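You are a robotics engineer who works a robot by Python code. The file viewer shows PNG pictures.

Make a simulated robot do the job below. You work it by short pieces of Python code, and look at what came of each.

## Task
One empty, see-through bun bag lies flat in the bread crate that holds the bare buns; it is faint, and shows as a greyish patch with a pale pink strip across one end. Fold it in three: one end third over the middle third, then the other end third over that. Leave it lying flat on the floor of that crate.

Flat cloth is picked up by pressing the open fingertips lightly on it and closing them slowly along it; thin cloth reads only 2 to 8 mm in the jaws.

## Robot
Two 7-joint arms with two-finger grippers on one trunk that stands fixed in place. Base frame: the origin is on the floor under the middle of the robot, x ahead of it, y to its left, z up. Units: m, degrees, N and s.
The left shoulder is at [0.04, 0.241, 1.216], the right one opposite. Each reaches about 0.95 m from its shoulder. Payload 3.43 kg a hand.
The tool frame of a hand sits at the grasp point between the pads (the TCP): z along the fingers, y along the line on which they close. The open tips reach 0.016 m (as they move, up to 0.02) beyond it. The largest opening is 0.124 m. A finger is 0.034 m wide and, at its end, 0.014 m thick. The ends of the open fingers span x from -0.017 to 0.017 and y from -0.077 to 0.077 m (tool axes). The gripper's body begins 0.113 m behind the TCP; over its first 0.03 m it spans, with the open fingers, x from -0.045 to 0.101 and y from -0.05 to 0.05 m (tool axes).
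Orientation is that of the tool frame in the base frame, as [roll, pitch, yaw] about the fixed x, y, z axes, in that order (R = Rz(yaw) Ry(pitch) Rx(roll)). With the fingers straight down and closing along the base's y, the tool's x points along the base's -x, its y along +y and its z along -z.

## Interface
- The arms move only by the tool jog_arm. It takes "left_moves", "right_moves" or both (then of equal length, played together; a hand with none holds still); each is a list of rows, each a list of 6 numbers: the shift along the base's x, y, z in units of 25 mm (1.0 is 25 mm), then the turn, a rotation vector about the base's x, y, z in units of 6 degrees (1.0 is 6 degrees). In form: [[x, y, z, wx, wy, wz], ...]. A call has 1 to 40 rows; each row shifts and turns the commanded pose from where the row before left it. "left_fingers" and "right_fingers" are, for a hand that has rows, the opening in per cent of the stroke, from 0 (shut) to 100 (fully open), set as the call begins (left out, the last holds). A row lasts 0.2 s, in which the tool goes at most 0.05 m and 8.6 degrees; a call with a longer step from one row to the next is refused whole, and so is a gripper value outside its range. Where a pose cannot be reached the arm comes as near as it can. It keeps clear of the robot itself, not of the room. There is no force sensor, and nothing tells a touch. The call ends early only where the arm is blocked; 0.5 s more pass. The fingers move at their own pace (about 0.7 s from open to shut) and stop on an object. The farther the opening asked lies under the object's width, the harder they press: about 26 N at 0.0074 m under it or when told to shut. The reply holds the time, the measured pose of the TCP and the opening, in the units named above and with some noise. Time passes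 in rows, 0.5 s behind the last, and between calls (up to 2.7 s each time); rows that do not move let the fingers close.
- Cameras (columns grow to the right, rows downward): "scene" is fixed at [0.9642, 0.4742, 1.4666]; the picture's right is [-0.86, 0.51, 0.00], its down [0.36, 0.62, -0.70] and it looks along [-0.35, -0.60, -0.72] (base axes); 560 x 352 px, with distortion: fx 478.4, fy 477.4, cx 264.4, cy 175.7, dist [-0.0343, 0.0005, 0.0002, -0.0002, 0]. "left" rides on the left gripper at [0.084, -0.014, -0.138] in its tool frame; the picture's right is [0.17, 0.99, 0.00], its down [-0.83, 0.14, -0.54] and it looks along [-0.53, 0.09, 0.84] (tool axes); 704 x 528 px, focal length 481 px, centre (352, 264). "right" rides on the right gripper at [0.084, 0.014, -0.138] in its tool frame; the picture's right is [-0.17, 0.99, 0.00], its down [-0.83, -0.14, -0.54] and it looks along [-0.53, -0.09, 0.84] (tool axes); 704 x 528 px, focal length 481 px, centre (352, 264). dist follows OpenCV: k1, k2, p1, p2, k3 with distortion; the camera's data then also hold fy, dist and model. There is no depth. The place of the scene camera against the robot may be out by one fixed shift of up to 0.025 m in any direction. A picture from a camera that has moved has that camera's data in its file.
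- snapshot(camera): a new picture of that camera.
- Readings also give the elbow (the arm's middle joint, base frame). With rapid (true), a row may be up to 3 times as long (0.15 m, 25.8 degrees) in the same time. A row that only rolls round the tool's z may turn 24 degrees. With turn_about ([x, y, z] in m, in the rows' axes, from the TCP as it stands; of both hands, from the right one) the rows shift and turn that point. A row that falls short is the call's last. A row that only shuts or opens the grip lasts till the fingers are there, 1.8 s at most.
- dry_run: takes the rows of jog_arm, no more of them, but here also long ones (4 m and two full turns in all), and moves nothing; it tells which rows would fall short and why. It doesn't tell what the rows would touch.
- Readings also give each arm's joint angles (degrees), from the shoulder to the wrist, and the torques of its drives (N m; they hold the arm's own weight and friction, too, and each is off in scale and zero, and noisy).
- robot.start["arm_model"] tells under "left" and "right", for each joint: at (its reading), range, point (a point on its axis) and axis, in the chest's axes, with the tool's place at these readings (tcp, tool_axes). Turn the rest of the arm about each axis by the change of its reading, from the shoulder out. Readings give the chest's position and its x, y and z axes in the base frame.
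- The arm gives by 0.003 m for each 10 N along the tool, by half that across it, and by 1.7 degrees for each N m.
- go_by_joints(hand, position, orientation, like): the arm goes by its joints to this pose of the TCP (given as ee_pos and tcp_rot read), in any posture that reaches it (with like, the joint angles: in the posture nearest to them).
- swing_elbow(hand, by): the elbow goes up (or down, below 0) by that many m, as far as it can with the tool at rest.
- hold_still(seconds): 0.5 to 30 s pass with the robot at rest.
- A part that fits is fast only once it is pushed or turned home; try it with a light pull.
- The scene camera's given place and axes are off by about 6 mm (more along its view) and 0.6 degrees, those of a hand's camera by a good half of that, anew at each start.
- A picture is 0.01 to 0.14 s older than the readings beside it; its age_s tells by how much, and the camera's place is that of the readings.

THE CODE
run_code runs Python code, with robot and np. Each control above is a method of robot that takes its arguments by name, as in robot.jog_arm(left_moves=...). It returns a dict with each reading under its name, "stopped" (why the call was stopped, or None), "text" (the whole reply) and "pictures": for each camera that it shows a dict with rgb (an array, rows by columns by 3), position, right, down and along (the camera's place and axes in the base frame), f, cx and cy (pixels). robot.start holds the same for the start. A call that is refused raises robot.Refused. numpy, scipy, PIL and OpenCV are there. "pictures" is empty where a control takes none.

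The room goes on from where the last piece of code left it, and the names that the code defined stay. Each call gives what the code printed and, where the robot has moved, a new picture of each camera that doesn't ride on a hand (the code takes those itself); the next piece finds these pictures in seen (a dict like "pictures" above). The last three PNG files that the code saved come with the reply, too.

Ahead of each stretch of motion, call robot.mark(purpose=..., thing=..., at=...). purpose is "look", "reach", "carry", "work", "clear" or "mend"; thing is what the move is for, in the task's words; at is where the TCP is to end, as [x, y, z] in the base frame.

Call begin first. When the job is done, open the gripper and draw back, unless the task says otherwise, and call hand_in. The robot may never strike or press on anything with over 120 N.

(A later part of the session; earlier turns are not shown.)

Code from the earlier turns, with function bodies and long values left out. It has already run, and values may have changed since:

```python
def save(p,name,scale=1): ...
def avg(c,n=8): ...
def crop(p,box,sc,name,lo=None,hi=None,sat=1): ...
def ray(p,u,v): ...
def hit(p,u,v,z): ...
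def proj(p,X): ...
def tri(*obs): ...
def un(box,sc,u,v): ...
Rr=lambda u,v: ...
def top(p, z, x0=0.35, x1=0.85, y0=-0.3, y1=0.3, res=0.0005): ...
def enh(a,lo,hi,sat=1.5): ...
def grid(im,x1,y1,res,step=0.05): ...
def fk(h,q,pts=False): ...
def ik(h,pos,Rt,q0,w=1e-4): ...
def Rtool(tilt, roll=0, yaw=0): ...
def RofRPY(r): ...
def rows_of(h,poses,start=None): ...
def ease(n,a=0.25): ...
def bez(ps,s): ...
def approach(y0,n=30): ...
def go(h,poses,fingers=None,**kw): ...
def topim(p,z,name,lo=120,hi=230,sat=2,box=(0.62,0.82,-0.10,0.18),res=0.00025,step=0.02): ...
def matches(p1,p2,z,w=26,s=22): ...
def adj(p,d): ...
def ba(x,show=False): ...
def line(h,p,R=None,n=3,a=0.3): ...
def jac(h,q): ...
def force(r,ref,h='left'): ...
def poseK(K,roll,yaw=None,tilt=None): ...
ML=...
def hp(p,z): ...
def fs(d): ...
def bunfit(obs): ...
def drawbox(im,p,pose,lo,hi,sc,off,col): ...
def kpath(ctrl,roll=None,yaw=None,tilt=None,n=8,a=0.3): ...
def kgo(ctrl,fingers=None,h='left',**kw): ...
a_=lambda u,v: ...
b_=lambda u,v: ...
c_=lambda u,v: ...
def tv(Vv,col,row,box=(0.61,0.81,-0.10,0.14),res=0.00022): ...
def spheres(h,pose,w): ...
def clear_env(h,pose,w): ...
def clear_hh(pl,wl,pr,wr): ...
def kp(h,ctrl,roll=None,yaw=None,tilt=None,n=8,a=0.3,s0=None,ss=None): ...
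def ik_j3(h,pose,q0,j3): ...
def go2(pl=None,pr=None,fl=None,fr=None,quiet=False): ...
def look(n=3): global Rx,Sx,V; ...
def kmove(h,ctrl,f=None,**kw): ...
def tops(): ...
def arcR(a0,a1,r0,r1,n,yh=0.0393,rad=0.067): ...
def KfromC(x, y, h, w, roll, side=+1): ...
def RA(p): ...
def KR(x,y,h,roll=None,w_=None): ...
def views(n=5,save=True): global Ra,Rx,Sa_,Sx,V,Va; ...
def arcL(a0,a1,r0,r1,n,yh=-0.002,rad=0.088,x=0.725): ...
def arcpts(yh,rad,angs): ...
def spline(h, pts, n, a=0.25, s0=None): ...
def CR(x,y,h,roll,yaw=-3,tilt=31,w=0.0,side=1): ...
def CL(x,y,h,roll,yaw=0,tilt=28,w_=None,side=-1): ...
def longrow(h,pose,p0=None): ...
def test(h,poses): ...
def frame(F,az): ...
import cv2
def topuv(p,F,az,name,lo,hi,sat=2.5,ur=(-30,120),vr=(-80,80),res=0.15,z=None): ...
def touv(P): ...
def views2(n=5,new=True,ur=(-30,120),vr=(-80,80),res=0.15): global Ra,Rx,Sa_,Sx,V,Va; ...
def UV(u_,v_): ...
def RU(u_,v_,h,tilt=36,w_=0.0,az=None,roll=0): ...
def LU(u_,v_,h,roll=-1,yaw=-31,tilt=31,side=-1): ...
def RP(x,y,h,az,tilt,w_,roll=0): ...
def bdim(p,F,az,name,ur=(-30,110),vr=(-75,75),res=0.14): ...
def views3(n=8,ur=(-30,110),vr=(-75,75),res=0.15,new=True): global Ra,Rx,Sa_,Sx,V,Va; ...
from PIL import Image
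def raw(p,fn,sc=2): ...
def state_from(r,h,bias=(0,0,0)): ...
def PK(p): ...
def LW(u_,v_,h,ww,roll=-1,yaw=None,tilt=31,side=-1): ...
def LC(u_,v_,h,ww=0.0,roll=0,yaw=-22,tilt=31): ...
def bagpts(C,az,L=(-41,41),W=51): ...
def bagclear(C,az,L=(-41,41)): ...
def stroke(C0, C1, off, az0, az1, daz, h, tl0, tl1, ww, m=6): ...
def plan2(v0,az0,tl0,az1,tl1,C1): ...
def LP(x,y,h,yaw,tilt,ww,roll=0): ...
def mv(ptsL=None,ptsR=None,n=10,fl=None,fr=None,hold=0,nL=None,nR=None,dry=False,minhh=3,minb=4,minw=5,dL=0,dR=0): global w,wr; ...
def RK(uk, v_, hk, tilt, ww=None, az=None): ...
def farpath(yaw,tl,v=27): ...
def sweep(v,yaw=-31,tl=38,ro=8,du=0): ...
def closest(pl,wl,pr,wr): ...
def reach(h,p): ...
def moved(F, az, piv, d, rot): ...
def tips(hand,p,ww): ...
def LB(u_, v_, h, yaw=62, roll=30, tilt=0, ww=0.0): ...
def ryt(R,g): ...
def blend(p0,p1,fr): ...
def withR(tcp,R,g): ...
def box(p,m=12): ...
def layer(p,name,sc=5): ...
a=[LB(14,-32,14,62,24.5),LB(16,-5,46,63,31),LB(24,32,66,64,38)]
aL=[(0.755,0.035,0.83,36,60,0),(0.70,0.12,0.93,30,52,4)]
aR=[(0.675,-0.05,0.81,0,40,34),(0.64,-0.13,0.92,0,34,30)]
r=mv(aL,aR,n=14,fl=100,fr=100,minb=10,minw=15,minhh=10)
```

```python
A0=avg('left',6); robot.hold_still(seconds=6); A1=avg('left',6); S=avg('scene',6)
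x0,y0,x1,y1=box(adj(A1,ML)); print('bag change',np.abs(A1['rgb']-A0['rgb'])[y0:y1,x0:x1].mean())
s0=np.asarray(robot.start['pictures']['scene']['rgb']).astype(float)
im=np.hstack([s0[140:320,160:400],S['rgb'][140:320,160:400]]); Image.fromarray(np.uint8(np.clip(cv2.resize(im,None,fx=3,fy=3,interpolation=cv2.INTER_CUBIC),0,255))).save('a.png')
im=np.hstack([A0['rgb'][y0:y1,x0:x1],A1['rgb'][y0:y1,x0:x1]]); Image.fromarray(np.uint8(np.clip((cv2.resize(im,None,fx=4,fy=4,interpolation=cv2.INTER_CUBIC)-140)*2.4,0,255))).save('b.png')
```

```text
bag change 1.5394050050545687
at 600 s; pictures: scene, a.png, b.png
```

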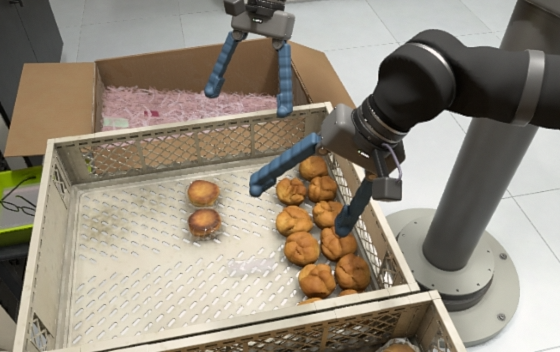

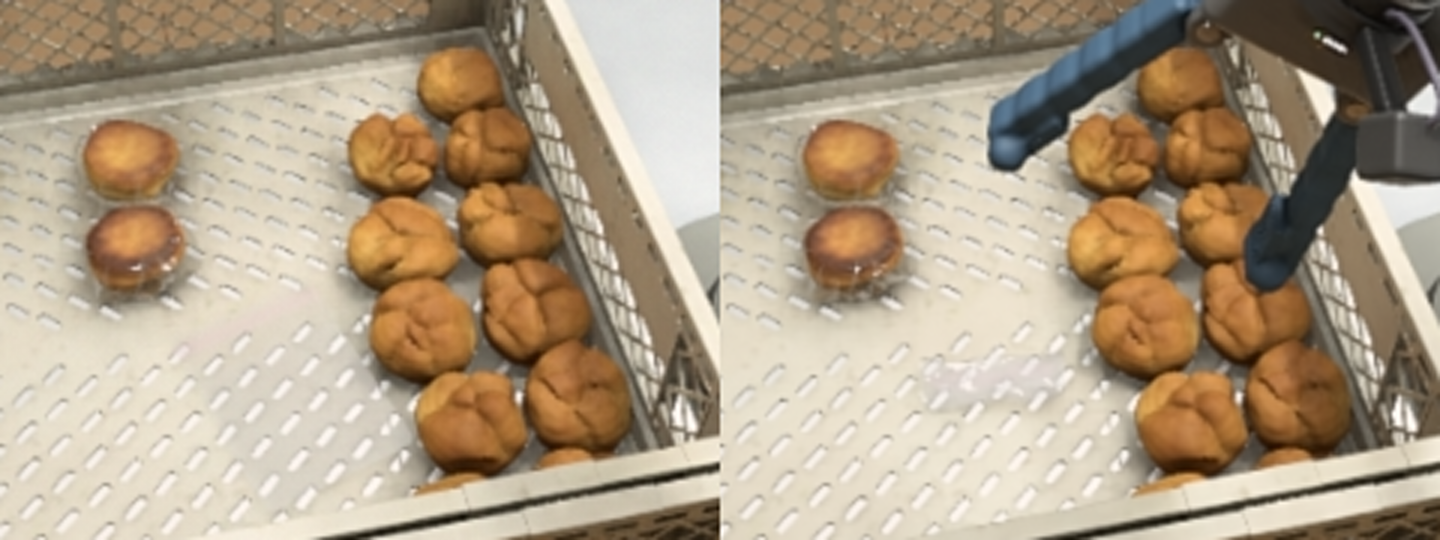

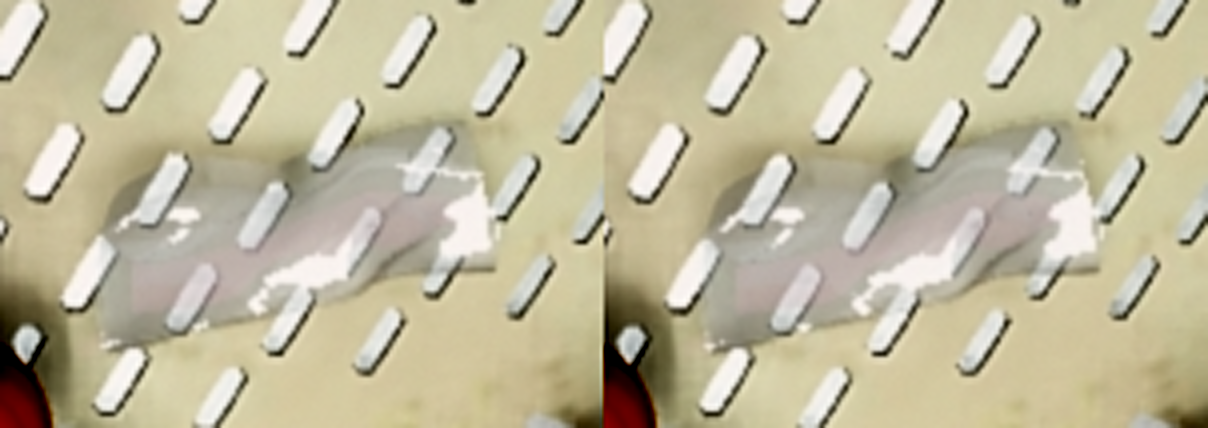

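Request:
hand_in()

```text
Handed in.
```

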